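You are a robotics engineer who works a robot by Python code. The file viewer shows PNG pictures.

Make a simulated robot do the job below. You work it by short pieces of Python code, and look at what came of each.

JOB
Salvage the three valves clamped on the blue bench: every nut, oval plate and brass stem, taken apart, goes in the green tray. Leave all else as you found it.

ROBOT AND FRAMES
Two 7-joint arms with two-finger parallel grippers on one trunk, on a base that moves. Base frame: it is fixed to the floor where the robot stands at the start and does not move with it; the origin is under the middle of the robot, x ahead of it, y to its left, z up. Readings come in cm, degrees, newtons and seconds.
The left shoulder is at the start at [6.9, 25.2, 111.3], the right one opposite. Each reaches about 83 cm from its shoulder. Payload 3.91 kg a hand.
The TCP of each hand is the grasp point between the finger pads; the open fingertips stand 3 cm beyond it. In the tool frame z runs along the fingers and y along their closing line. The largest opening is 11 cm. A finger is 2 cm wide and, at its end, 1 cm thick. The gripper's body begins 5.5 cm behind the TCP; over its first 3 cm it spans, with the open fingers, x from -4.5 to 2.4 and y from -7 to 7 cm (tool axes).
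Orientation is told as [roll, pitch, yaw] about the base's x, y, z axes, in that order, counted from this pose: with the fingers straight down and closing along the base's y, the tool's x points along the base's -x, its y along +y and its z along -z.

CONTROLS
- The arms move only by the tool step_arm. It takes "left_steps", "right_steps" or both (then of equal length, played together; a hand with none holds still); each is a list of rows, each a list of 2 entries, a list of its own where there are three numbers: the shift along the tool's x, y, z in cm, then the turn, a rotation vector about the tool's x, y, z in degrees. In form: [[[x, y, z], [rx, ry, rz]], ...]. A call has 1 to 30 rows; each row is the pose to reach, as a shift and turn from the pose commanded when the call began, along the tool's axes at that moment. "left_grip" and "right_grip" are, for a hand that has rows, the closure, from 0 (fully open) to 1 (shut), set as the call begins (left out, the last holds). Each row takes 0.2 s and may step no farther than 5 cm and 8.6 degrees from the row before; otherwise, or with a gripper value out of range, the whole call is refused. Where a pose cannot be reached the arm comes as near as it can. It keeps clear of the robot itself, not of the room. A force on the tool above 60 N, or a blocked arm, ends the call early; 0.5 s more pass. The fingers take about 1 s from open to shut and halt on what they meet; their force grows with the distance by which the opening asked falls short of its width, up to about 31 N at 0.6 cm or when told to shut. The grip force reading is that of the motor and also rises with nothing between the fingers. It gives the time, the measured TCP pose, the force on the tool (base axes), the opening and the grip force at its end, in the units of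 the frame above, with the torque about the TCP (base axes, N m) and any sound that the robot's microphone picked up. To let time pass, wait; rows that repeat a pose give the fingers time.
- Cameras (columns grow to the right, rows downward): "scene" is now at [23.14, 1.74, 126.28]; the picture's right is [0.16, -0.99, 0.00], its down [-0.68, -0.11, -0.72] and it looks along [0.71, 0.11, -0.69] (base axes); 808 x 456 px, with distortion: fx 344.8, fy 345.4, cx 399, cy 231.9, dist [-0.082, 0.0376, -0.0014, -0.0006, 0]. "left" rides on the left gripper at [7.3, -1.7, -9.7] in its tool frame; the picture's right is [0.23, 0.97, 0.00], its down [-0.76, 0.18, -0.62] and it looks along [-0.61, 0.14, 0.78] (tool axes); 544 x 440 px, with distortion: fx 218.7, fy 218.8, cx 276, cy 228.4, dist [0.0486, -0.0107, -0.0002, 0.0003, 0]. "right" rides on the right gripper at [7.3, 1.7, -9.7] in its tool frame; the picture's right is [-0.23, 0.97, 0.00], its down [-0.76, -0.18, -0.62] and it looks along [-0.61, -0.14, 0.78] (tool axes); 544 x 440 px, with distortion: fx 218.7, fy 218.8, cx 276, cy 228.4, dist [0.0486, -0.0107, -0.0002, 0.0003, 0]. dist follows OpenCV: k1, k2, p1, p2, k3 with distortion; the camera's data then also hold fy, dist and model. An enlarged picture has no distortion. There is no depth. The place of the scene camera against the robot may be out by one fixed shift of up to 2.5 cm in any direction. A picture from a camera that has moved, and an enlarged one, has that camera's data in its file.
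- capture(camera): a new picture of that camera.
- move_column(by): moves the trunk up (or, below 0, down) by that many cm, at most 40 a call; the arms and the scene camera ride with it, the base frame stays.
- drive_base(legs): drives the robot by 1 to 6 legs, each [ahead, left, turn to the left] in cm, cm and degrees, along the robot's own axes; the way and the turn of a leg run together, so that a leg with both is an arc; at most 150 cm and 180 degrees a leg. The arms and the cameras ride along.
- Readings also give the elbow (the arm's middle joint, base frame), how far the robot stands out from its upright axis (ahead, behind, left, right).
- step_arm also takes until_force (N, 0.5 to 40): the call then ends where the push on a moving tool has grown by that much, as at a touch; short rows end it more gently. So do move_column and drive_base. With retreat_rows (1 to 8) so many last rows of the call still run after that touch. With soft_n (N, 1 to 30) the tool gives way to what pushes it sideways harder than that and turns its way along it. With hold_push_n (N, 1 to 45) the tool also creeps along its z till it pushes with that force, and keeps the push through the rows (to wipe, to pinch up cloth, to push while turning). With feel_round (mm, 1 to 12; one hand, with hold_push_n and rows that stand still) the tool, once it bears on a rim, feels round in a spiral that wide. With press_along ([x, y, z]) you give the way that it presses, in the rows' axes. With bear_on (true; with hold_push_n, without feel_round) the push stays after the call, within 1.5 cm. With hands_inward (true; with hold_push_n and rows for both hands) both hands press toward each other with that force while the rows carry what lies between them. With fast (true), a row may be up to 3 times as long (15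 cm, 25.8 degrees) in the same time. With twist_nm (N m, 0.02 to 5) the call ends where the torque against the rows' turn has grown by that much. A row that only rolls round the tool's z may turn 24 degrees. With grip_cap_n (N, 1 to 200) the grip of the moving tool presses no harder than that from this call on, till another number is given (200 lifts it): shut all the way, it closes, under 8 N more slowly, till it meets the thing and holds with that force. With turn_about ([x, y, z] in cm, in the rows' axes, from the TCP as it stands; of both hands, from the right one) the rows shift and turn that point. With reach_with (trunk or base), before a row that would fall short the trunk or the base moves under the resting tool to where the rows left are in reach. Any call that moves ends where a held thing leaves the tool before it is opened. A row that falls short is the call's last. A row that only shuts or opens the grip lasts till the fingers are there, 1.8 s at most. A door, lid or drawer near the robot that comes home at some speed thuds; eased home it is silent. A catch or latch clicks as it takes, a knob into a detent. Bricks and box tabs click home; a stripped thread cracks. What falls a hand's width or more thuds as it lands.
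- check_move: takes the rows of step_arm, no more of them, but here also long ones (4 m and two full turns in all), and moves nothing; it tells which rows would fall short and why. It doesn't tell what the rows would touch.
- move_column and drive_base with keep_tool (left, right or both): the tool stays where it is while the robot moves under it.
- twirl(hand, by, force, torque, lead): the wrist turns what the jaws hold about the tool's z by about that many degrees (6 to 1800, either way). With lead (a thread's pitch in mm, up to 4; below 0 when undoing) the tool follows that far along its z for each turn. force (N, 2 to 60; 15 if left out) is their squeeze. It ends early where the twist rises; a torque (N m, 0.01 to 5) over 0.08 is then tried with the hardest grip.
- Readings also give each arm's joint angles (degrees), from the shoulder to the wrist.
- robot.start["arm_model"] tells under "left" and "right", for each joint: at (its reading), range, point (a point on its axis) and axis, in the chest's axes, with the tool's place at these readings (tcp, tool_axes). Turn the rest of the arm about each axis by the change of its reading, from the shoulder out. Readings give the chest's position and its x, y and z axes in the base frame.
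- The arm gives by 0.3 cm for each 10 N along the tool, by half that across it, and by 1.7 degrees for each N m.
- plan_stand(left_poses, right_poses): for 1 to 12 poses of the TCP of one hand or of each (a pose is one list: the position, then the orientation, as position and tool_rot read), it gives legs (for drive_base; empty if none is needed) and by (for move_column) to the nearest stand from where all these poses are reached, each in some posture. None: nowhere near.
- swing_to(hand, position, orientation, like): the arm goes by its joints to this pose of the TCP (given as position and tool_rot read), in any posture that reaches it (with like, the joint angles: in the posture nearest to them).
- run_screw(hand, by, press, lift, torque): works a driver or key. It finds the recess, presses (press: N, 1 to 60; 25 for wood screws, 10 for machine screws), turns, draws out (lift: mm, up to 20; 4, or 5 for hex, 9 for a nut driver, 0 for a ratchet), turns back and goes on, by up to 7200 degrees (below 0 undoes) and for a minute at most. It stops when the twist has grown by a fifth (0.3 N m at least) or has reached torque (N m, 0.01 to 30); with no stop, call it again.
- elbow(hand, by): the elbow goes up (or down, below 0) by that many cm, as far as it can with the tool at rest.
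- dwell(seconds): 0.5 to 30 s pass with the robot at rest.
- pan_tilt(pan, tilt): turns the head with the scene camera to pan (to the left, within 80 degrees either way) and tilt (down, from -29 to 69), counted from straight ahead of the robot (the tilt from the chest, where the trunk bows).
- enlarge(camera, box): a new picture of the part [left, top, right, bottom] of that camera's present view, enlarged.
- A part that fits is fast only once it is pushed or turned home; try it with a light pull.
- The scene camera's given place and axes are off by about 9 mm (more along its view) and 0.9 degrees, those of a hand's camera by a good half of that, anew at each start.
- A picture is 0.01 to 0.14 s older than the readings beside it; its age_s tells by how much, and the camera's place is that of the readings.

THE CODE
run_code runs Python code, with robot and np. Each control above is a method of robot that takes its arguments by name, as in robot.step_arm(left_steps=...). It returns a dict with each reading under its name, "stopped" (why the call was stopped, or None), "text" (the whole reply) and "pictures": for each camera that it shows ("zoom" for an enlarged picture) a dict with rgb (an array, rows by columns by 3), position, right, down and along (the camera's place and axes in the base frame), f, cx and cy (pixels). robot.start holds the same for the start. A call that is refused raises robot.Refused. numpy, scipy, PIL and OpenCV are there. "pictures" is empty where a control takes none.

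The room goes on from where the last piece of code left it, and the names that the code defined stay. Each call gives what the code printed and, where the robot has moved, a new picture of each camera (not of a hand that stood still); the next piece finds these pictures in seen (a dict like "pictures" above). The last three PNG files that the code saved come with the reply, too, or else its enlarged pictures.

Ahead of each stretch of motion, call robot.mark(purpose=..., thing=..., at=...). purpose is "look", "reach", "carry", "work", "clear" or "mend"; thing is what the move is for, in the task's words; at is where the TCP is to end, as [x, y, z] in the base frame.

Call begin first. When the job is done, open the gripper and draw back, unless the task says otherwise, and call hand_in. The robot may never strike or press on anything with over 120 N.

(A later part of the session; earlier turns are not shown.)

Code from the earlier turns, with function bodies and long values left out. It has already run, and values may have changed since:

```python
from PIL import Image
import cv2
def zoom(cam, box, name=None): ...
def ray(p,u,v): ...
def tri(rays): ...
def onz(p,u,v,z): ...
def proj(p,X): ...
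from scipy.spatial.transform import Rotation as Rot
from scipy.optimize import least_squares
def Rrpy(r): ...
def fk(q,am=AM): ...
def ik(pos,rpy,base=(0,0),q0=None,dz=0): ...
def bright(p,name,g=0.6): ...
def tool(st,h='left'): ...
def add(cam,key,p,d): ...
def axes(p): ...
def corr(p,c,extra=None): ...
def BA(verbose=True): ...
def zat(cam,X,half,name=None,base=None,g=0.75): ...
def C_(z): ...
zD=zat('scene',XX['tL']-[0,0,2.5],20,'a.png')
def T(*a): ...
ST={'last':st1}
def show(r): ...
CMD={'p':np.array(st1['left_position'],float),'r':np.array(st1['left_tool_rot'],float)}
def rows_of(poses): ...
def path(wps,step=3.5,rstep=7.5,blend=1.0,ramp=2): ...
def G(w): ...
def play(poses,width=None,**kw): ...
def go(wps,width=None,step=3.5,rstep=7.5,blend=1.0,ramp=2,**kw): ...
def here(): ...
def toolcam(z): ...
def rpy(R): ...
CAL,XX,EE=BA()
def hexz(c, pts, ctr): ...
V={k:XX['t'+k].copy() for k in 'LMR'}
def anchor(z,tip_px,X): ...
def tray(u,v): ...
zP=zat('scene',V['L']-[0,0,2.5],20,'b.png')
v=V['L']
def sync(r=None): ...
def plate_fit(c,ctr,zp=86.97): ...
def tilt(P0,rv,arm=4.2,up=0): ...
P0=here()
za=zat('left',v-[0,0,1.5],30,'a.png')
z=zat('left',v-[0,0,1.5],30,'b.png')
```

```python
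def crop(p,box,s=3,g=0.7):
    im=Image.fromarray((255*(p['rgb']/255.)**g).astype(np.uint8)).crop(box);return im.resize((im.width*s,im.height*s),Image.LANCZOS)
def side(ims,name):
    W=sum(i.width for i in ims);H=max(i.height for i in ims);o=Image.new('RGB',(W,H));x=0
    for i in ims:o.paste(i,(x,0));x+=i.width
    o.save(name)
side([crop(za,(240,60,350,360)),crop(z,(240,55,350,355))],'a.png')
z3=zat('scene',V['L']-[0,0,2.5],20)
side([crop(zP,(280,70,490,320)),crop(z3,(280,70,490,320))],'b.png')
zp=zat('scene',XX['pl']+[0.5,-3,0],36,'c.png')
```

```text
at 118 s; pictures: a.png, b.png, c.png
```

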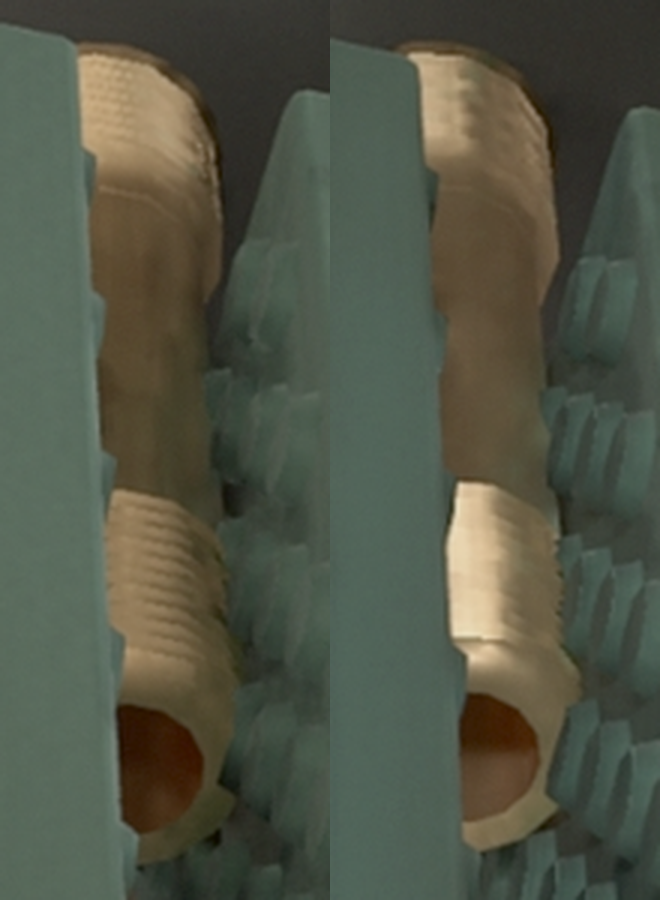

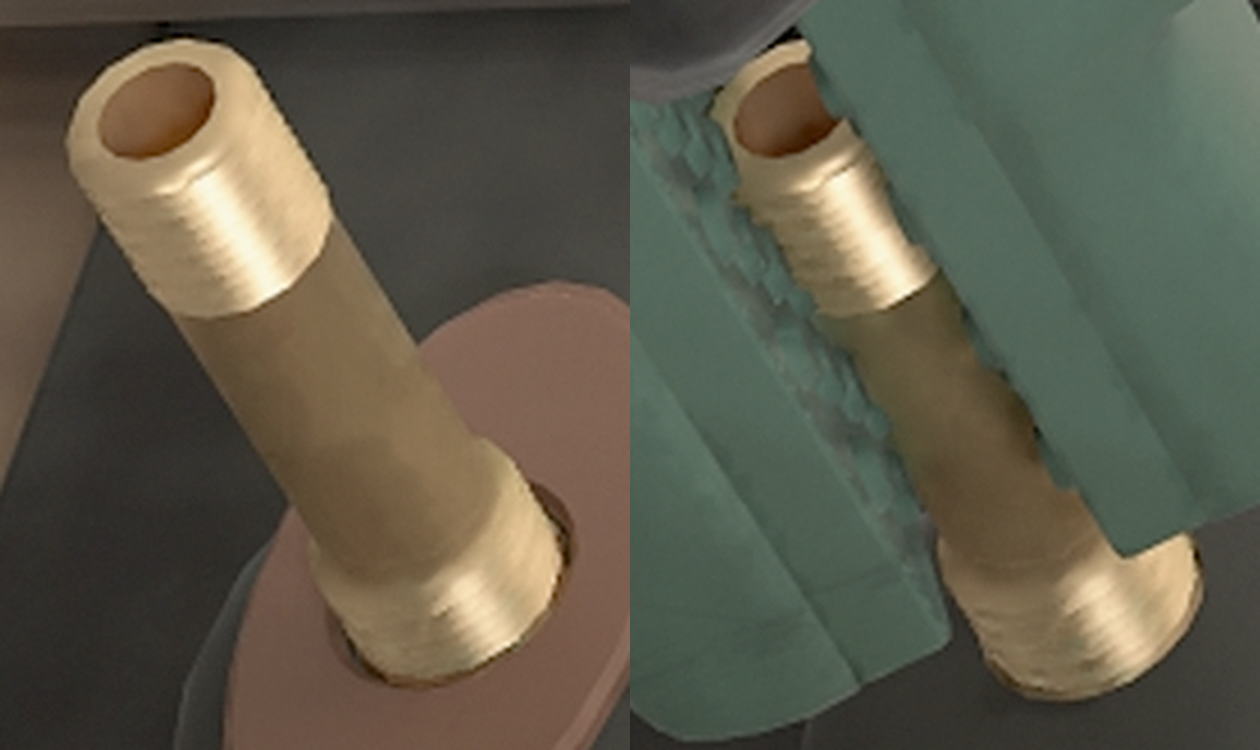

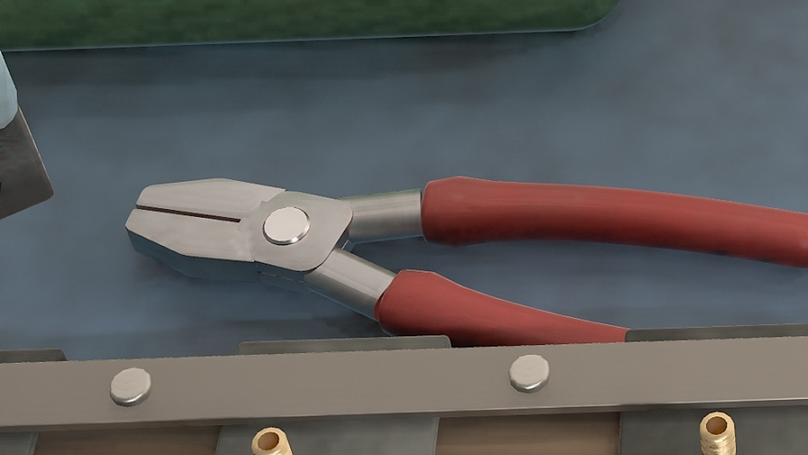

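```python
for k in range(4):
    r=play([here()+[0,0,0.3,0,0,0]])
    if r['stopped'] or r['left_position'][2]>91.9: break
z3=zat('scene',V['L']-[0,0,2.5],20,'a.png')
```

```text
t 118.3 pos [61.6, 14.75, 91.3] rot [0.3, 0.2, 41.6] F [0.0, -0.6, -11.1] T [0.0, 0.01, -0.04] w 0.46 g 31.1 q [102.7, 59.1, -73.9, 125.6, -95.0, 96.8, -73.2] stop None
   ["left joints allow a turn about the tool's z of: [100.0, -240.0]"]
t 118.9 pos [61.59, 14.77, 91.48] rot [0.3, 0.1, 41.7] F [-0.8, 0.0, -16.2] T [-0.03, 0.01, -0.04] w 0.47 g 30.8 q [103.0, 59.1, -73.7, 125.6, -94.7, 97.1, -73.1] stop None
   ["left joints allow a turn about the tool's z of: [100.0, -240.0]"]
t 119.3 pos [61.64, 14.81, 91.75] rot [0.4, 0.1, 41.7] F [-1.9, 2.0, -16.1] T [0.02, 0.01, -0.06] w 0.47 g 30.8 q [103.2, 58.9, -73.5, 125.5, -94.4, 97.5, -72.9] stop None
   ["left joints allow a turn about the tool's z of: [100.0, -240.0]"]
t 119.8 pos [61.74, 14.81, 92.0] rot [0.4, 0.1, 41.7] F [-0.7, -0.9, -14.7] T [0.0, 0.03, -0.03] w 0.47 g 30.7 q [103.5, 59.0, -73.3, 125.6, -94.0, 97.7, -73.0] stop None
   ["left joints allow a turn about the tool's z of: [100.0, -240.0]"]
at 120 s; pictures: scene, left, a.png
```

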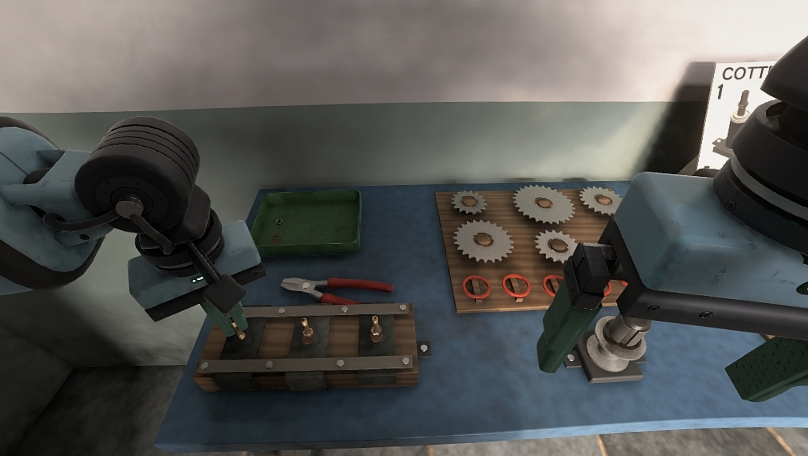

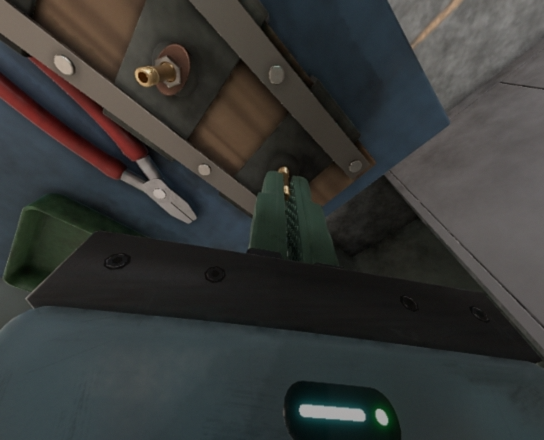

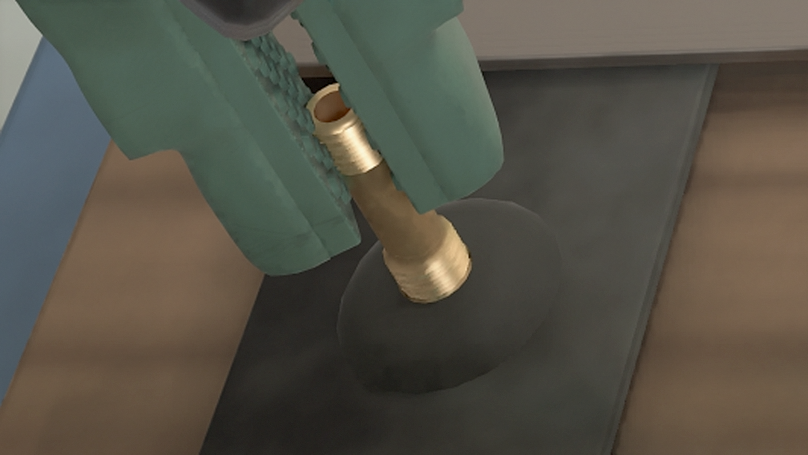

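```python
robot.mark(purpose="mend",thing="grip the brass stem of the left valve lower, on its thread",at=[v[0],v[1],90.0])
print(here())
CMD['p'][2]=92.55
r=go([[v[0],v[1],90.02,0,0,41.5]],width=1.6,step=0.6,ramp=1,until_force=25)
r=play([here()],width=0)
z3=zat('scene',V['L']-[0,0,2.5],20,'a.png')
robot.mark(purpose="work",thing="pull the brass stem of the left valve out of the rubber",at=[v[0],v[1],93])
z0=r['left_position'][2]
for k in range(6):
    r=play([here()+[0,0,0.3,0,0,0]])
    if r['stopped'] or r['left_position'][2]>z0+0.25: break
z3=zat('scene',V['L']-[0,0,2.5],20,'b.png')
```

```text
[61.72 14.75 92.65  0.    0.   41.5 ]
t 121.5 pos [61.65, 14.72, 90.05] rot [0.2, 0.0, 41.7] F [-0.4, 0.0, -0.2] T [-0.02, 0.01, -0.01] w 1.55 g 0.1 q [101.1, 59.1, -74.3, 125.5, -96.9, 95.7, -73.3] stop None
   ["left joints allow a turn about the tool's z of: [100.0, -240.0]"]
t 122.1 pos [61.64, 14.74, 90.04] rot [0.2, 0.0, 41.7] F [-0.8, 1.0, 1.2] T [-0.01, 0.03, -0.02] w 0.55 g 30.6 q [101.1, 59.1, -74.3, 125.5, -96.9, 95.7, -73.4] stop None
   ["left joints allow a turn about the tool's z of: [100.0, -240.0]"]
t 122.6 pos [61.64, 14.75, 90.04] rot [0.1, 0.0, 41.6] F [-1.0, 0.2, -8.0] T [-0.04, -0.04, -0.05] w 0.55 g 31.0 q [101.1, 59.2, -74.3, 125.6, -96.8, 95.7, -73.4] stop None
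   ["left joints allow a turn about the tool's z of: [100.0, -240.0]"]
t 123.1 pos [61.65, 14.74, 90.04] rot [0.2, 0.1, 41.7] F [-1.2, -0.7, -16.2] T [0.05, -0.02, -0.07] w 0.55 g 30.8 q [101.2, 59.0, -74.3, 125.6, -96.8, 95.9, -73.2] stop None
   ["left joints allow a turn about the tool's z of: [100.0, -240.0]"]
t 123.8 pos [61.61, 14.62, 90.43] rot [0.2, 0.0, 41.7] F [-1.8, 2.0, -15.0] T [0.06, 0.02, -0.04] w 0.5 g 30.9 q [101.5, 59.0, -74.0, 125.6, -96.3, 96.3, -73.2] stop None
   ["left joints allow a turn about the tool's z of: [100.0, -240.0]"]
at 124 s; pictures: scene, left, a.png, b.png
```

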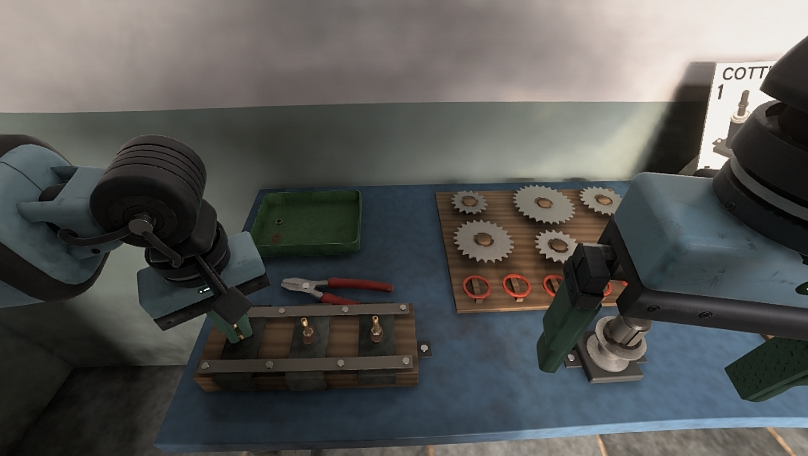

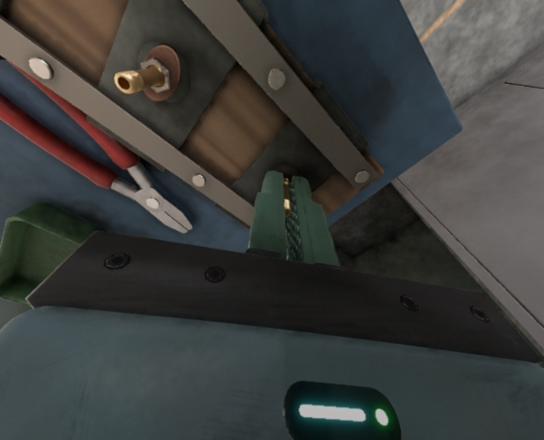

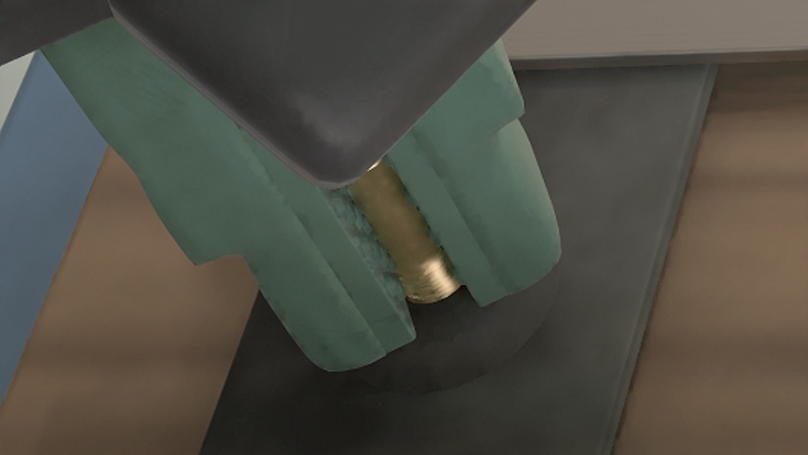

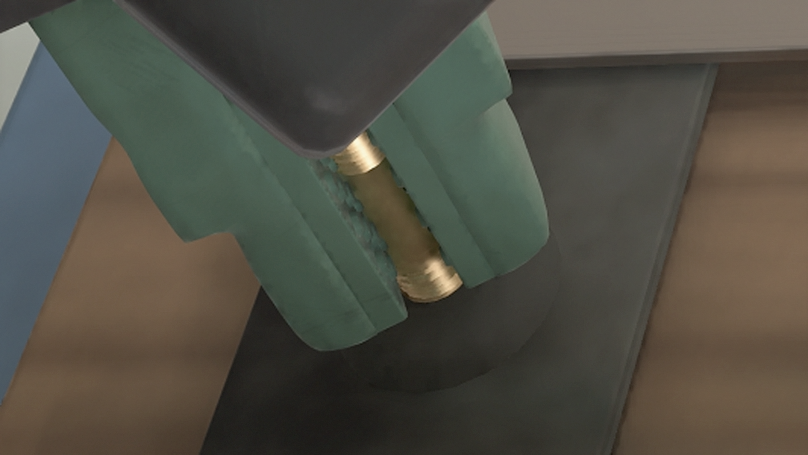

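```python
robot.mark(purpose="work",thing="rock the brass stem of the left valve loose",at=[v[0],v[1],92])
P0=here()
seq=[5,0,-5,0]*5
r=play([tilt(P0,[a,0,0],arm=4.6,up=1.0*(i+1)/len(seq)) for i,a in enumerate(seq)])
z3=zat('scene',V['L']-[0,0,2.5],20,'b.png')
```

```text
t 128.1 pos [61.68, 14.82, 91.54] rot [0.1, 0.1, 41.5] F [1.1, 1.6, -12.7] T [0.0, -0.06, -0.03] w 0.44 g 30.9 q [102.3, 58.9, -72.5, 125.6, -94.9, 97.7, -73.4] stop None
   ["left joints allow a turn about the tool's z of: [100.0, -240.0]"]
at 128 s; pictures: scene, left, b.png
```

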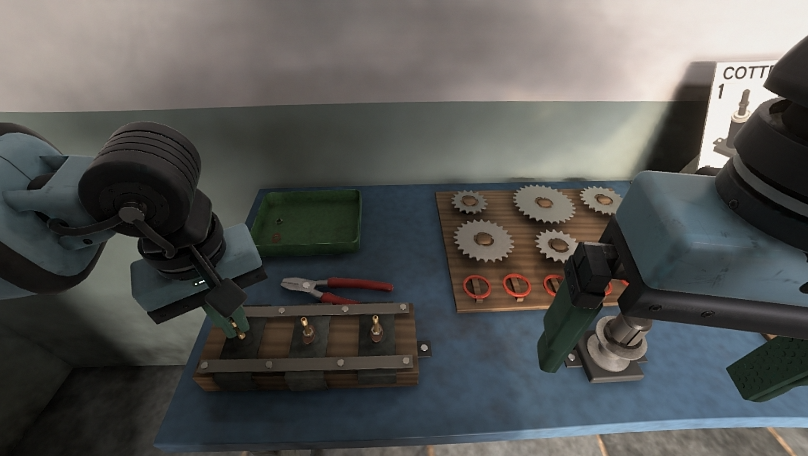

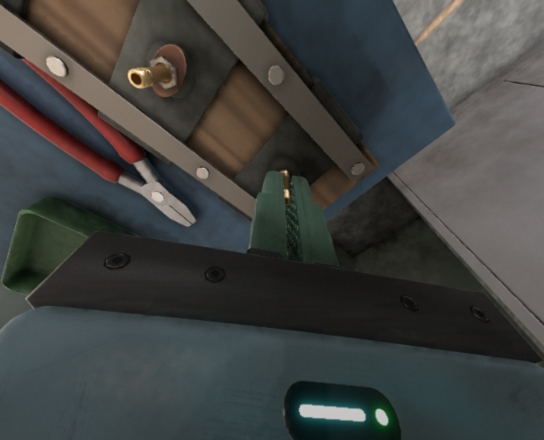

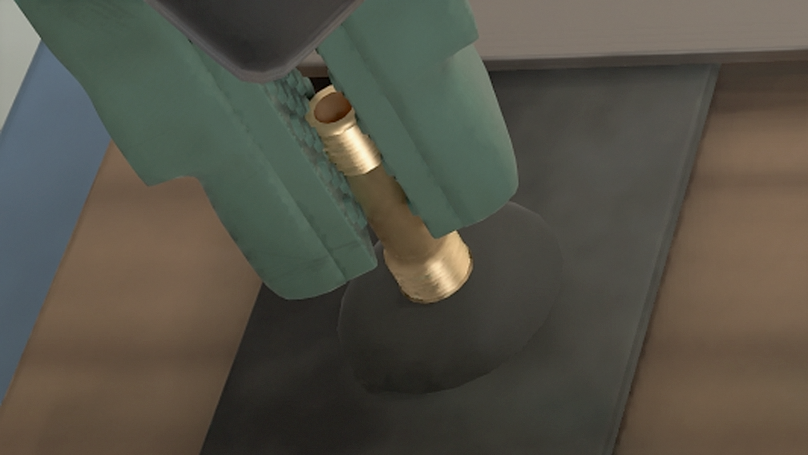

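```python
robot.mark(purpose="work",thing="twist the brass stem of the left valve loose",at=[v[0],v[1],92])
for k in range(2):
    r=go([here()+[0,0,0,0,0,30]],rstep=7.6,ramp=0)
    if r['stopped']: break
z4=zat('scene',V['L']-[0,0,2.5],20,'b.png')
```

```text
t 129.2 pos [61.75, 14.9, 91.69] rot [0.3, -0.1, 72.1] F [-2.6, 1.7, -10.5] T [0.05, 0.01, -0.02] w 0.44 g 31.1 q [103.2, 58.9, -73.2, 125.5, -94.3, 97.7, -42.8] stop None
   ["left joints allow a turn about the tool's z of: [130.0, -210.0]"]
t 130.6 pos [61.69, 14.84, 91.74] rot [0.0, -0.1, 101.8] F [-0.6, 0.0, -7.2] T [-0.02, 0.02, -0.01] w 0.45 g 31.3 q [101.9, 58.9, -71.6, 125.8, -94.8, 98.3, -13.0] stop None
   ["left joints allow a turn about the tool's z of: [160.0, -180.0]"]
at 131 s; pictures: scene, left, b.png
```

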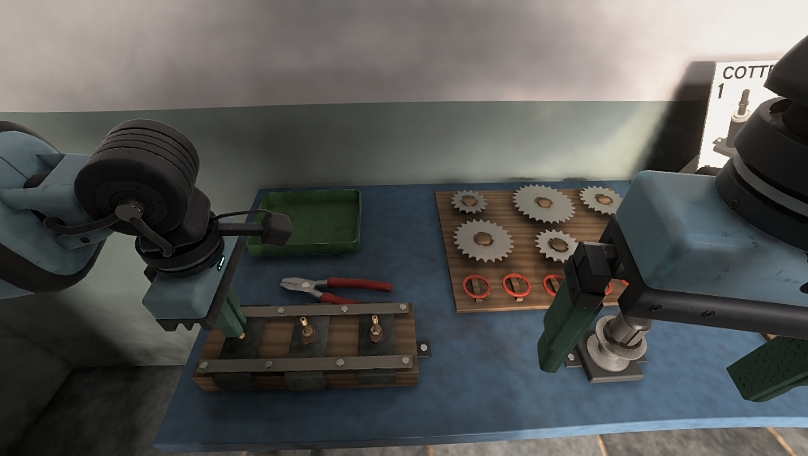

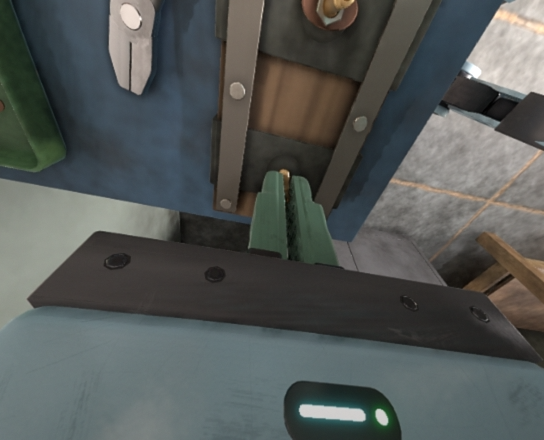

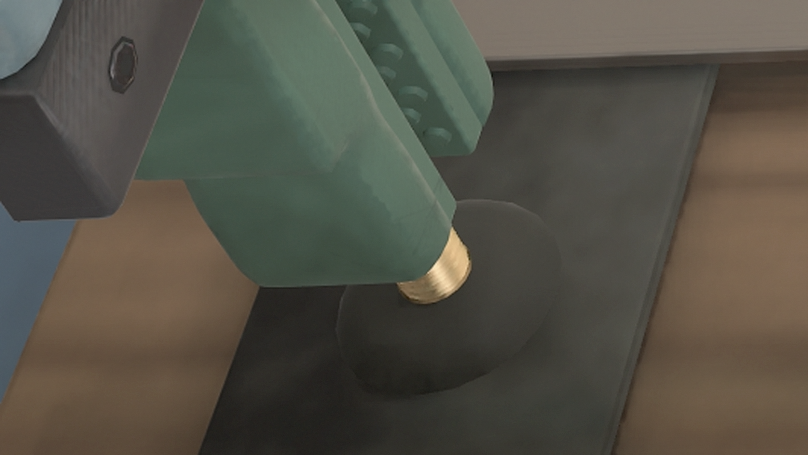

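```python
robot.mark(purpose="mend",thing="grip the brass stem of the left valve low again",at=[v[0],v[1],90.0])
r=go([[v[0],v[1],90.02,0,0,101.5]],width=1.6,step=0.6,ramp=1)
r=play([here()],width=0)
robot.mark(purpose="work",thing="tug the brass stem of the left valve out of the rubber",at=[v[0],v[1],97])
P0=here()
r=play([P0+[0,0,4.9,0,0,0],P0+[0,0,7,0,0,0]])
z4=zat('scene',V['L']-[0,0,0],30,'b.png')
z=zat('left',v+[0,0,3],50,'a.png')
```

```text
t 132.0 pos [61.7, 14.76, 89.96] rot [0.0, -0.1, 101.9] F [-0.1, 0.0, 0.1] T [-0.05, 0.02, 0.06] w 1.56 g 0.1 q [99.9, 58.8, -72.6, 125.4, -97.2, 96.6, -13.4] stop None
   ["left joints allow a turn about the tool's z of: [160.0, -180.0]"]
t 132.5 pos [61.65, 14.74, 89.92] rot [0.3, -0.3, 101.7] F [-2.7, -0.7, -0.5] T [0.03, 0.11, -0.02] w 0.58 g 31.3 q [99.9, 58.8, -72.6, 125.4, -97.1, 96.7, -13.4] stop None
   ["left joints allow a turn about the tool's z of: [160.0, -180.0]"]
t 133.4 pos [61.6, 14.88, 97.07] rot [-0.1, 0.0, 101.8] F [-0.7, 0.5, -0.3] T [-0.05, -0.03, 0.0] w 0.0 g 24.4 q [107.3, 58.1, -68.4, 125.2, -87.9, 103.4, -11.8] stop stopped in row 2 (left hand): the held thing left the tool; the commanded pose is now the measured one
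   ["left joints allow a turn about the tool's z of: [160.0, -180.0]", 'stopped in row 2 (left hand): the held thing left the tool; the commanded pose is now the measured one']
at 133 s; pictures: scene, left, b.png, a.png
```

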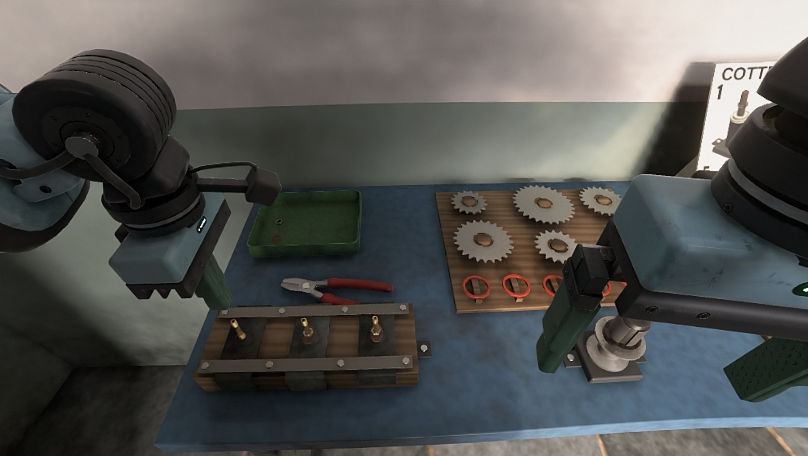

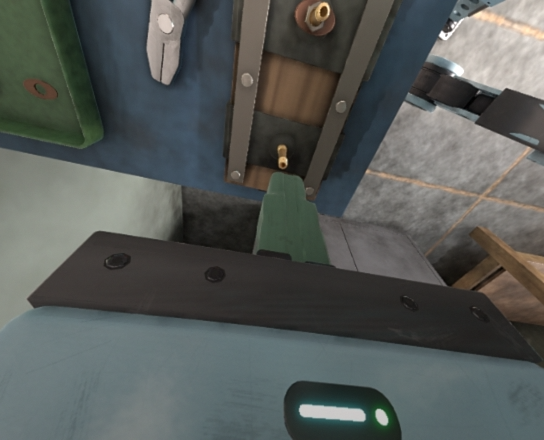

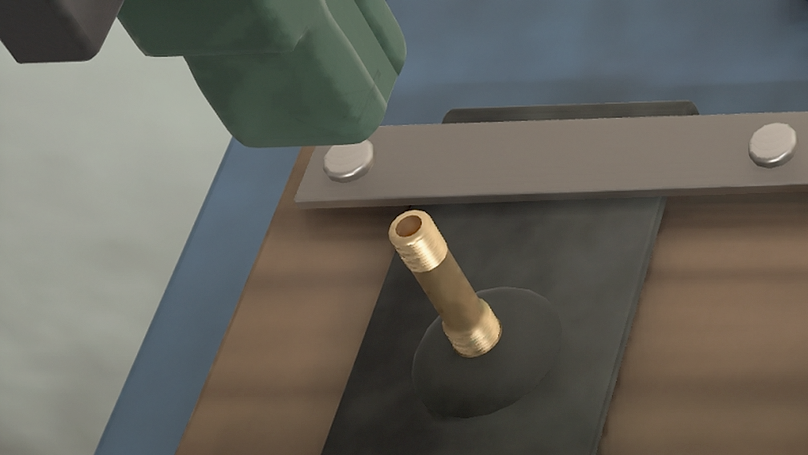

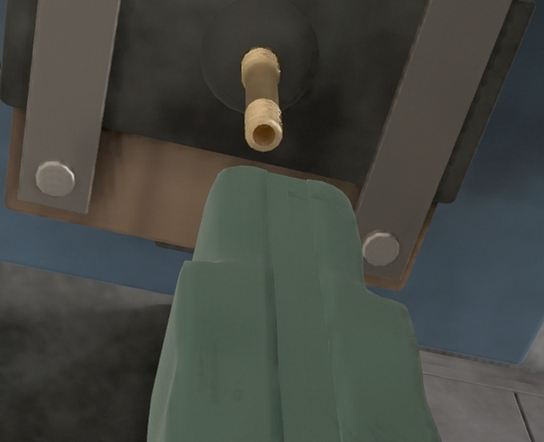

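```python
z5=zat('scene',V['L']-[0,0,2.5],20)
def shift(a,b,box,m=25):
    A=cv2.cvtColor(a['rgb'],cv2.COLOR_RGB2GRAY).astype(np.float32);B=cv2.cvtColor(b['rgb'],cv2.COLOR_RGB2GRAY).astype(np.float32)
    l,t,r_,bt=box;l0=max(l-m,0);t0=max(t-m,0)
    res=cv2.matchTemplate(B[t0:bt+m,l0:r_+m],A[t:bt,l:r_],cv2.TM_CCOEFF_NORMED)
    _,mx,_,(x,y)=cv2.minMaxLoc(res)
    def sub(a,b,c): return 0.5*(a-c)/(a-2*b+c)
    dx=sub(*res[y,x-1:x+2]) if 0<x<res.shape[1]-1 else 0;dy=sub(*res[y-1:y+2,x]) if 0<y<res.shape[0]-1 else 0
    return np.array([x+dx+l0-l,y+dy+t0-t,mx])
print('tip',shift(zP,z5,(295,78,395,180)),'bolt',shift(zP,z5,(155,15,290,85)),'tip vs start',shift(zD,z5,(295,78,395,180)),shift(zD,z5,(155,15,290,85)))
side([crop(zP,(280,70,580,410),2),crop(z5,(280,70,580,410),2)],'a.png')
zp=zoom('left',[100,0,230,105]);bright(zp,'b.png',0.8)
z=zat('left',v-[0,0,2],22,'c.png',g=0.6)
```

```text
tip [-0.    0.82  0.99] bolt [-0.3  -0.1   0.98] tip vs start [2.9  1.87 0.99] [1.89 0.76 0.99]
at 133 s; pictures: a.png, b.png, c.png
```

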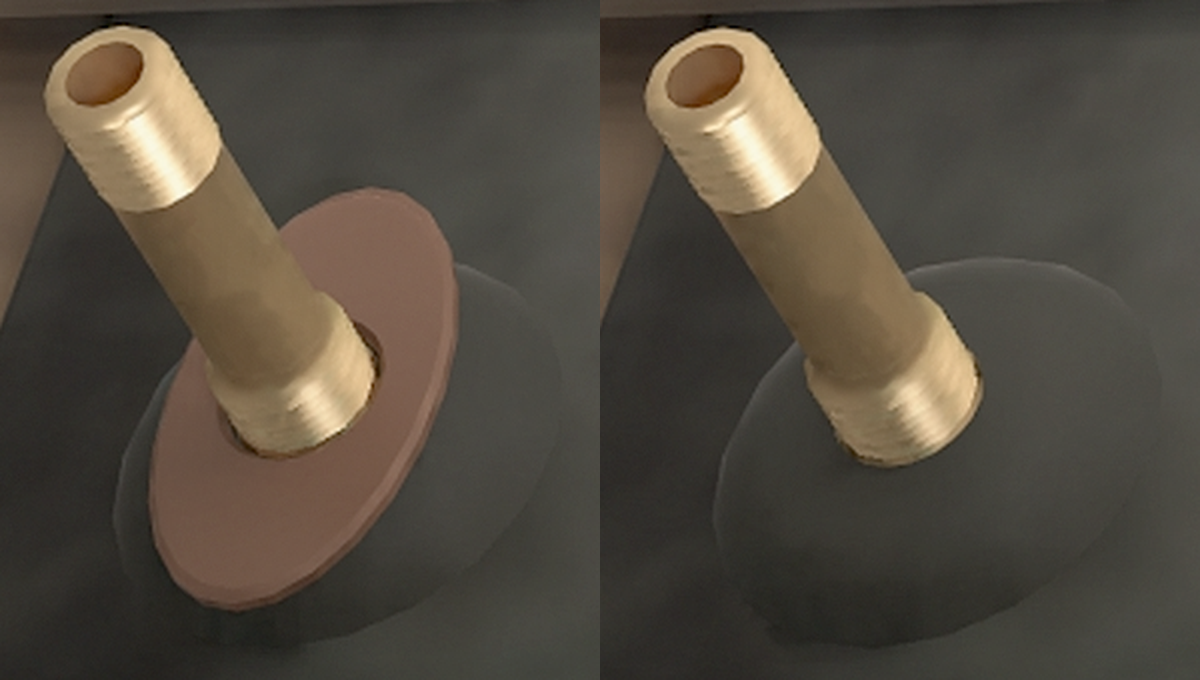

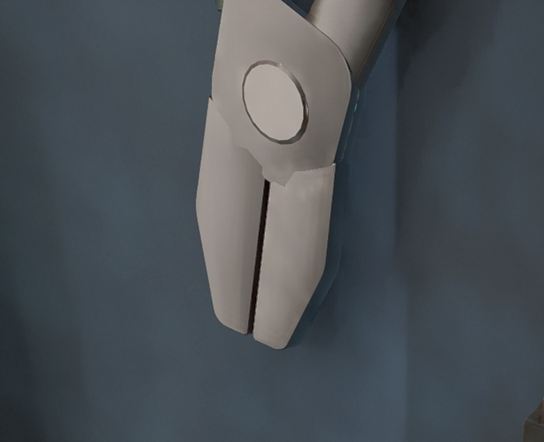

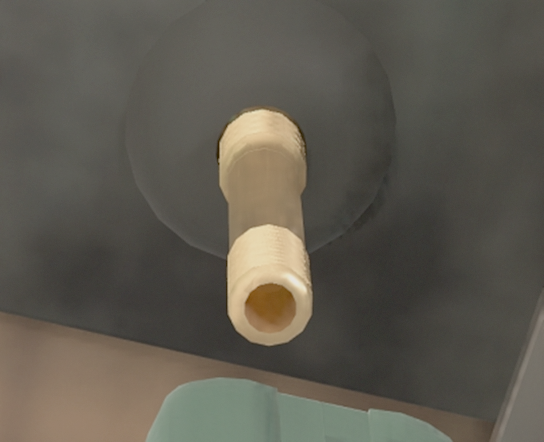

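```python
last=ST['last'];print(last['text'])
AMs=robot.start['arm_model']
def ik2(h,pos,Rt,q0=None,st=None,w=0.002):
    st=st or ST['last'];am=AMs[h];lo,hi=np.array(am['range']).T
    Cp=np.array(st['chest position']);CR=np.array(st['chest axes']).T
    q0=np.clip(np.array(st[h+'_joint angles'] if q0 is None else q0,float),lo+.5,hi-.5)
    def f(q):
        t,R,_=fk(q,am)
        return np.r_[Cp+CR@t-pos,20*Rot.from_matrix((CR@R).T@Rt).as_rotvec(),w*(q-q0)]
    s=least_squares(f,q0,bounds=(lo,hi))
    return s.x,round(float(np.linalg.norm(s.fun[:6])),2),Cp+CR@fk(s.x,am)[2][3]
def vposes(v,yaw=101.5,al=50,be=35,a1=0.5,z1=88.45,a2=0.6,gap=0.4):
    # w: horizontal direction toward the left hand's side (tool x of an upright hand points to -w)
    w=np.array([np.cos(np.radians(yaw)),np.sin(np.radians(yaw)),0]);Z=np.array([0,0,1.]);b=np.array([v[0],v[1],0])
    A,B=np.radians(al),np.radians(be)
    RL=Rrpy([0,al,yaw]);RR=Rrpy([0,-be,yaw])
    C1=b-a1*w+z1*Z; pL=C1-RL@[1,0,3]
    z2=z1+a1/np.tan(A)+gap+a2*np.tan(B)
    C2=b+a2*w+z2*Z; pR=C2-RR@[-1,0,3]
    return np.r_[pL,0,al,yaw],np.r_[pR,0,-be,yaw]
for k in 'LMR':
  for yaw in (101.5,80,60):
    PL,PR=vposes(V[k],yaw)
    print(k,yaw,PL,Rrpy(PL[3:])[:,2],PR,Rrpy(PR[3:])[:,2])
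    print('   L',*ik2('left',PL[:3],Rrpy(PL[3:])));print('   R',*ik2('right',PR[:3],Rrpy(PR[3:])))
```

```text
time_s: 133.4
left_position: [61.6, 14.88, 97.07]
left_tool_rot: [-0.1, 0.0, 101.8]
left_contact_force: [-0.7, 0.5, -0.3]
left_wrist_torque: [-0.05, -0.03, 0.0]
left_width: 0.0
left_grasp_force: 24.4
left_joint angles: [107.3, 58.1, -68.4, 125.2, -87.9, 103.4, -11.8]
left_elbow: [47.13, 40.7, 108.64]
right_position: [55.06, -22.23, 107.31]
right_tool_rot: [0.0, 0.0, -0.1]
right_contact_force: [0.1, 0.0, 0.1]
right_wrist_torque: [-0.03, 0.0, 0.02]
right_width: 10.99
right_grasp_force: 0.1
right_joint angles: [117.7, 28.5, -59.4, 125.9, -71.9, 114.5, -78.9]
right_elbow: [57.52, -49.8, 112.63]
left joints allow a turn about the tool's z of: [160.0, -180.0]
trunk travel left (down, up): [-38.0, 13.4]
robot x, y, heading: [20.11, -11.11, -0.4]
stands out: [47.4, 29.8, 59.1, 46.2]
chest position: [25.3, -10.92, 112.55]
chest axes: [[0.8783, -0.0014, -0.4781], [0.0014, 1.0, -0.0003], [0.4781, -0.0004, 0.8783]]
head pan, tilt: [9.1, 43.7]
stopped in row 2 (left hand): the held thing left the tool; the commanded pose is now the measured one
L 101.5 [ 61.23  17.14  89.61   0.    50.   101.5 ] [ 0.15 -0.75 -0.64] [ 62.11  12.84  91.57   0.   -35.   101.5 ] [-0.11  0.56 -0.82]
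   L [ 86.72  84.42 -74.68 120.74 -56.01  45.51 -64.59] 0.0 [ 32.75  47.1  109.03]
   R [ 129.33   -9.04 -109.32   89.88  -90.03   32.81 -172.  ] 4.12 [ 59.07 -28.14 116.68]
L 80 [62.14 17.15 89.61  0.   50.   80.  ] [-0.13 -0.75 -0.64] [ 61.38  12.84  91.57   0.   -35.    80.  ] [ 0.1   0.56 -0.82]
   L [ 79.35  73.5  -60.78 108.16 -53.61  69.62 -79.03] 0.0 [ 37.33  45.42 105.15]
   R [ 107.5    -7.77  -86.84   87.65 -110.77   60.35 -163.15] 0.0 [ 59.03 -28.7  105.51]
L 60 [62.94 16.86 89.61  0.   50.   60.  ] [-0.38 -0.66 -0.64] [ 60.75  13.07  91.57   0.   -35.    60.  ] [ 0.29  0.5  -0.82]
   L [ 79.1   61.5  -54.09  97.52 -57.5   91.5  -88.24] 0.0 [ 42.16  42.34 101.49]
   R [ 111.73  -10.77  -91.8    91.48 -122.03   64.57 -131.83] 0.0 [ 58.93 -27.01 107.68]
M 101.5 [ 62.91   8.81  89.61   0.    50.   101.5 ] [ 0.15 -0.75 -0.64] [ 63.78   4.52  91.57   0.   -35.   101.5 ] [-0.11  0.56 -0.82]
   L [ 80.29  71.26 -65.06 123.97 -75.46  44.64 -41.68] 0.0 [ 38.33  44.9  104.36]
   R [ 135.9     1.69 -116.8   102.03  -90.03   25.16 -172.  ] 4.29 [ 59.26 -34.47 120.24]
M 80 [63.82  8.82 89.61  0.   50.   80.  ] [-0.13 -0.75 -0.64] [ 63.06   4.51  91.57   0.   -35.    80.  ] [ 0.1   0.56 -0.82]
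   L [ 76.91  60.81 -55.08 110.64 -65.02  68.05 -64.15] 0.0 [ 42.01  42.1  100.65]
   R [ 104.86    6.33  -83.62  100.42 -110.61   62.93 -166.08] 0.0 [ 59.55 -36.88 104.01]
M 60 [64.62  8.53 89.61  0.   50.   60.  ] [-0.38 -0.66 -0.64] [ 62.43   4.74  91.57   0.   -35.    60.  ] [ 0.29  0.5  -0.82]
   L [ 80.16  50.13 -53.4   98.52 -63.49  88.42 -77.9 ] 0.0 [46.4  38.24 98.59]
   R [ 109.12    3.82  -89.11  105.28 -123.24   66.84 -134.42] 0.0 [ 59.98 -35.39 106.16]
R 101.5 [ 64.61   0.46  89.61   0.    50.   101.5 ] [ 0.15 -0.75 -0.64] [ 65.49  -3.83  91.57   0.   -35.   101.5 ] [-0.11  0.56 -0.82]
   L [ 79.95  55.55 -62.69 122.83 -92.9   48.95 -23.27] 0.0 [44.41 40.18 99.54]
   R [ 148.1     6.62 -133.14  111.67  -90.03    8.12 -172.  ] 4.94 [ 57.01 -37.83 126.23]
R 80 [65.52  0.47 89.61  0.   50.   80.  ] [-0.13 -0.75 -0.64] [ 64.76  -3.84  91.57   0.   -35.    80.  ] [ 0.1   0.56 -0.82]
   L [ 79.54  47.43 -56.56 109.01 -75.07  67.1  -52.67] 0.0 [47.09 37.06 97.53]
   R [ 104.56   20.35  -82.44  109.07 -106.22   61.92 -172.  ] 0.0 [ 58.38 -44.95 104.18]
R 60 [66.32  0.18 89.61  0.   50.   60.  ] [-0.38 -0.66 -0.64] [ 64.13  -3.61  91.57   0.   -35.    60.  ] [ 0.29  0.5  -0.82]
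   L [ 82.95  38.08 -55.6   95.44 -69.23  85.62 -70.5 ] 0.0 [50.64 32.81 96.82]
   R [ 105.81   18.34  -85.29  115.15 -121.95   67.5  -141.05] 0.0 [ 58.79 -43.8  104.66]
at 133 s; pictures: none, as the robot has not moved
```

```python
CMDR={'p':np.array([55.0,-22.3,107.36]),'r':np.array([0,0,-0.1])}
class use:
    def __init__(s,c): s.c=c
    def __enter__(s):
        global CMD
        s.old=CMD;CMD=s.c
    def __exit__(s,*a):
        global CMD
        CMD=s.old
def hereR(): return np.r_[CMDR['p'],CMDR['r']]
def pathR(*a,**k):
    with use(CMDR): return path(*a,**k)
def rowsR(p):
    with use(CMDR): return rows_of(p)
def stretch(start,p,n):
    A=np.array([start]+list(p));s=np.linspace(0,1,len(A))
    return [np.array([np.interp(x,s,A[:,k]) for k in range(6)]) for x in np.linspace(0,1,n+1)[1:]]
def pair(pl,pr):
    n=max(len(pl),len(pr));return stretch(here(),pl,n),stretch(hereR(),pr,n)
def showR(r): print('   R pos',r['right_position'],'rot',r['right_tool_rot'],'F',r['right_contact_force'],'T',r['right_wrist_torque'],'w',r['right_width'],'g',r['right_grasp_force'],'q',r['right_joint angles'])
def play2(pl,pr,wl=None,wr=None,**kw):
    if wl is not None: kw['left_grip']=G(wl)
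    if wr is not None: kw['right_grip']=G(wr)
    if pl is not None: kw['left_steps']=rows_of(pl)
    if pr is not None: kw['right_steps']=rowsR(pr)
    r=robot.step_arm(**kw);show(r);showR(r)
    if r['stopped']:
        if pl is not None: sync(r)
        if pr is not None: CMDR['p']=np.array(r['right_position'],float);CMDR['r']=np.array(r['right_tool_rot'],float)
    else:
        if pl is not None: CMD['p']=np.array(pl[-1][:3],float);CMD['r']=np.array(pl[-1][3:],float)
        if pr is not None: CMDR['p']=np.array(pr[-1][:3],float);CMDR['r']=np.array(pr[-1][3:],float)
    return r
def back(P,d): return np.r_[P[:3]-d*Rrpy(P[3:])[:,2],P[3:]]
CMD['p']=np.array([61.66,14.82,97.05])
PL,PR=vposes(v,68)
print(PL,PR)
pl,pr=pair(path([back(PL,5),PL],blend=2),pathR([back(PR,7),PR],blend=2))
print(len(pl));print(robot.check_move(left_steps=rows_of(pl),right_steps=rowsR(pr))['text'])
```

```text
[62.63 17.01 89.61  0.   50.   68.  ] [ 60.99  12.95  91.57   0.   -35.    68.  ]
15
every row is in reach
at 133 s; pictures: scene
```

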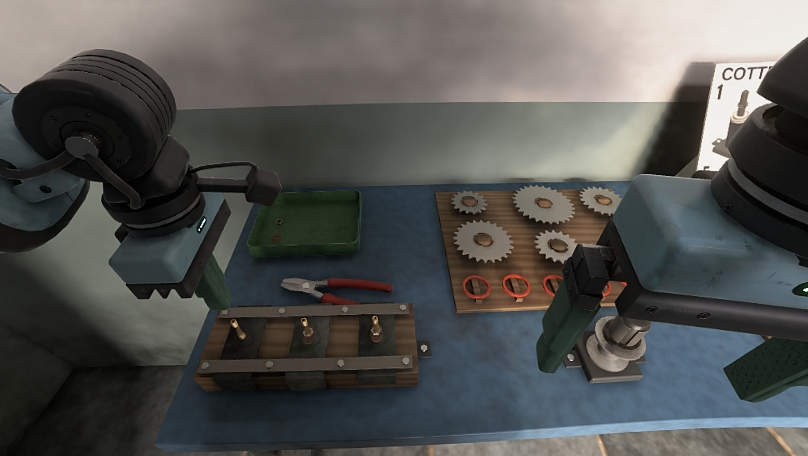

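```python
robot.mark(purpose="reach",thing="brass stem of the left valve, with both hands",at=PL[:3].tolist())
pl,pr=pair(path([back(PL,5),back(PL,2)],blend=2),pathR([back(PR,7),back(PR,2.5)],blend=2))
r=play2(pl,pr,wl=2.0,wr=2.0)
zl_=zat('left',v-[0,0,1],50,'a.png');zr_=zat('right',v-[0,0,0],50,'b.png');zs_=zat('scene',v-[0,0,0],40,'c.png')
for z in (zl_,zr_): print(toolcam(z)[0] if z is zl_ else '',proj(C_(z),v),proj(C_(z),v-[0,0,3.4]))
```

```text
t 136.5 pos [63.13, 18.34, 90.75] rot [0.2, 50.0, 68.3] F [-0.3, -0.1, 0.2] T [0.0, -0.02, 0.02] w 2.01 g 0.0 q [84.1, 68.0, -60.9, 99.6, -52.7, 84.2, -86.5] stop None
   ["left joints allow a turn about the tool's z of: [90.0, -270.0]", "right joints allow a turn about the tool's z of: [200.0, -40.0]"]
   R pos [60.5, 11.57, 93.5] rot [-0.1, -35.0, 68.0] F [0.3, 0.3, 0.1] T [0.0, -0.02, -0.03] w 2.06 g 0.0 q [113.4, -7.1, -89.9, 94.3, -115.9, 62.5, -141.7]
[63.18 18.36 90.86] [289.16 184.35] [240.42 284.06]
 [271.87 219.7 ] [249.21  43.99]
at 137 s; pictures: scene, right, left, a.png, b.png, c.png
```

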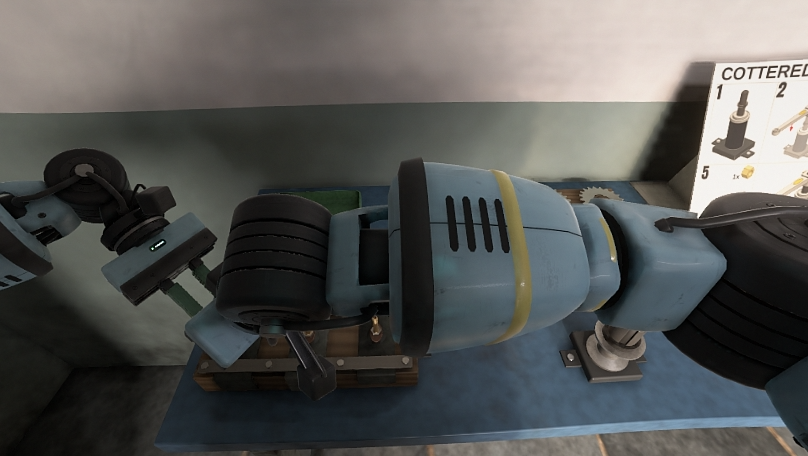

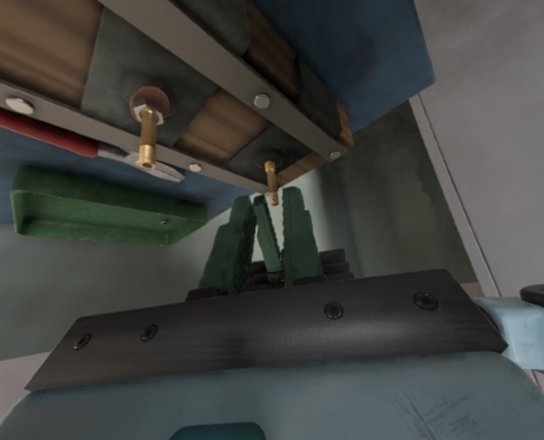

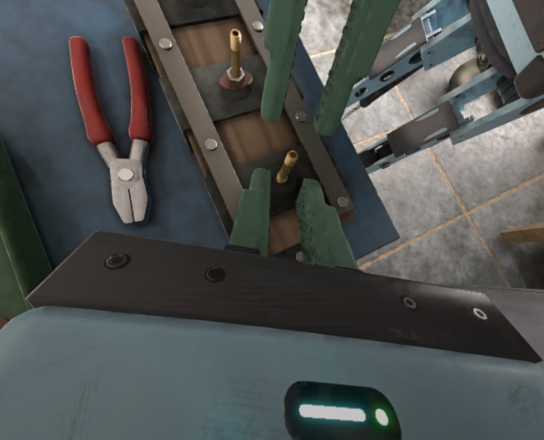

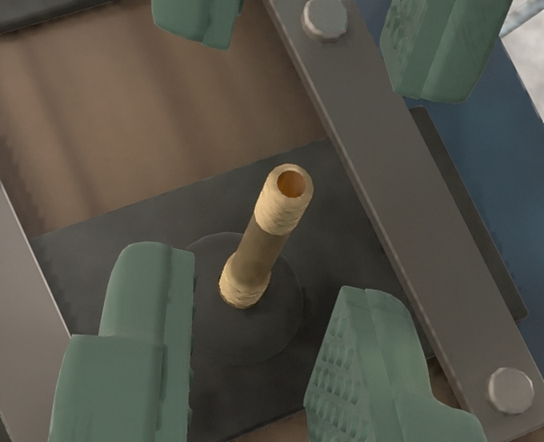

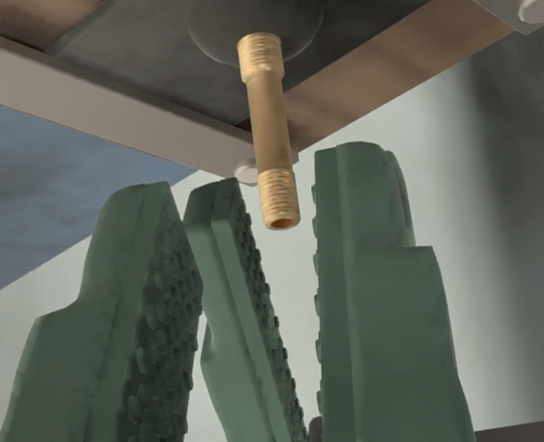

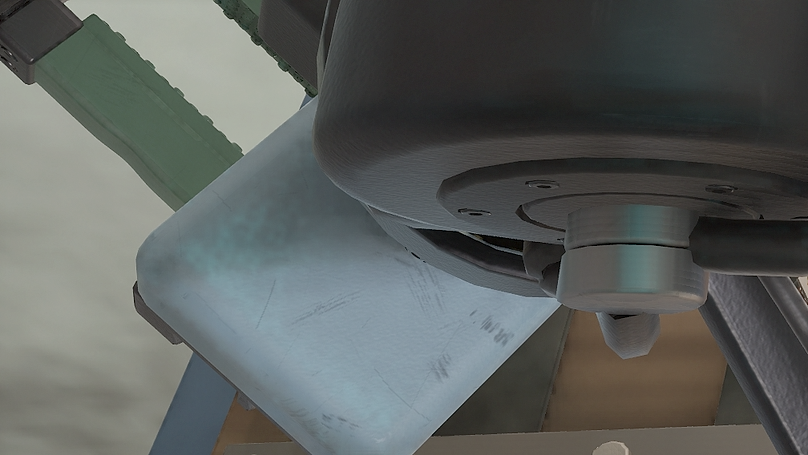

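```python
tR,RR=tool(r,'right');print(hereR(),here())
for y in (-1.09,1.09):
    for x in (.985,-.985):
        X=tR+RR@[x,y,3];print(x,y,proj(C_(zr_),X),proj(C_(zl_),X))
print(RR.T@(zr_['position']-tR))
print('stem tip in right tool',RR.T@(v-tR))
```

```text
[ 60.45  11.62  93.62   0.   -35.    68.  ] [63.21 18.43 90.9   0.   50.   68.  ]
0.985 -1.09 [160.43 179.71] [235.07  -1.98]
-0.985 -1.09 [198.35 288.32] [234.01  47.6 ]
0.985 1.09 [309.24 149.79] [384.5   36.76]
-0.985 1.09 [335.92 263.06] [400.78  89.58]
[ 7.36  1.72 -9.56]
stem tip in right tool [-0.96  0.07  4.56]
at 137 s; pictures: none, as the robot has not moved
```

```python
CMDR['p']=CMDR['p']-0.12*RR[:,1]-[0,0,0.05];CMD['p']=CMD['p']-[0.02,0.04,0.05]
pl,pr=pair(path([PL],step=.5,ramp=1),pathR([PR],step=.5,ramp=1))
r=play2(pl,pr,until_force=10)
if not r['stopped']:
    r=play2([here()],[hereR()],wl=0,wr=0)
zl_=zat('left',v-[0,0,1],50,'a.png');zr_=zat('right',v-[0,0,1],50,'b.png')
```

```text
t 138.2 pos [62.55, 17.02, 89.61] rot [0.2, 49.9, 68.3] F [-0.1, -0.5, 0.6] T [0.01, -0.01, 0.01] w 2.01 g 0.0 q [82.7, 67.5, -61.4, 101.6, -54.0, 81.5, -85.8] stop None
   ["left joints allow a turn about the tool's z of: [90.0, -270.0]", "right joints allow a turn about the tool's z of: [180.0, -30.0]"]
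   R pos [60.94, 13.13, 91.51] rot [-0.1, -35.0, 68.0] F [-0.5, -0.4, -0.4] T [0.0, 0.0, -0.02] w 2.06 g 0.2 q [111.7, -9.5, -91.5, 90.2, -117.1, 60.5, -142.8]
t 138.8 pos [62.54, 17.02, 89.61] rot [0.1, 49.9, 68.2] F [-0.7, 1.4, 0.7] T [-0.04, -0.01, 0.04] w 0.47 g 30.7 q [82.7, 67.5, -61.4, 101.6, -54.0, 81.5, -85.8] stop None
   ["left joints allow a turn about the tool's z of: [90.0, -270.0]", "right joints allow a turn about the tool's z of: [180.0, -30.0]"]
   R pos [60.91, 13.15, 91.51] rot [0.0, -35.0, 68.0] F [-0.2, 0.3, -0.2] T [0.04, 0.07, 0.05] w 0.43 g 31.1 q [111.7, -9.5, -91.5, 90.2, -117.0, 60.5, -142.9]
at 139 s; pictures: scene, right, left, a.png, b.png
```

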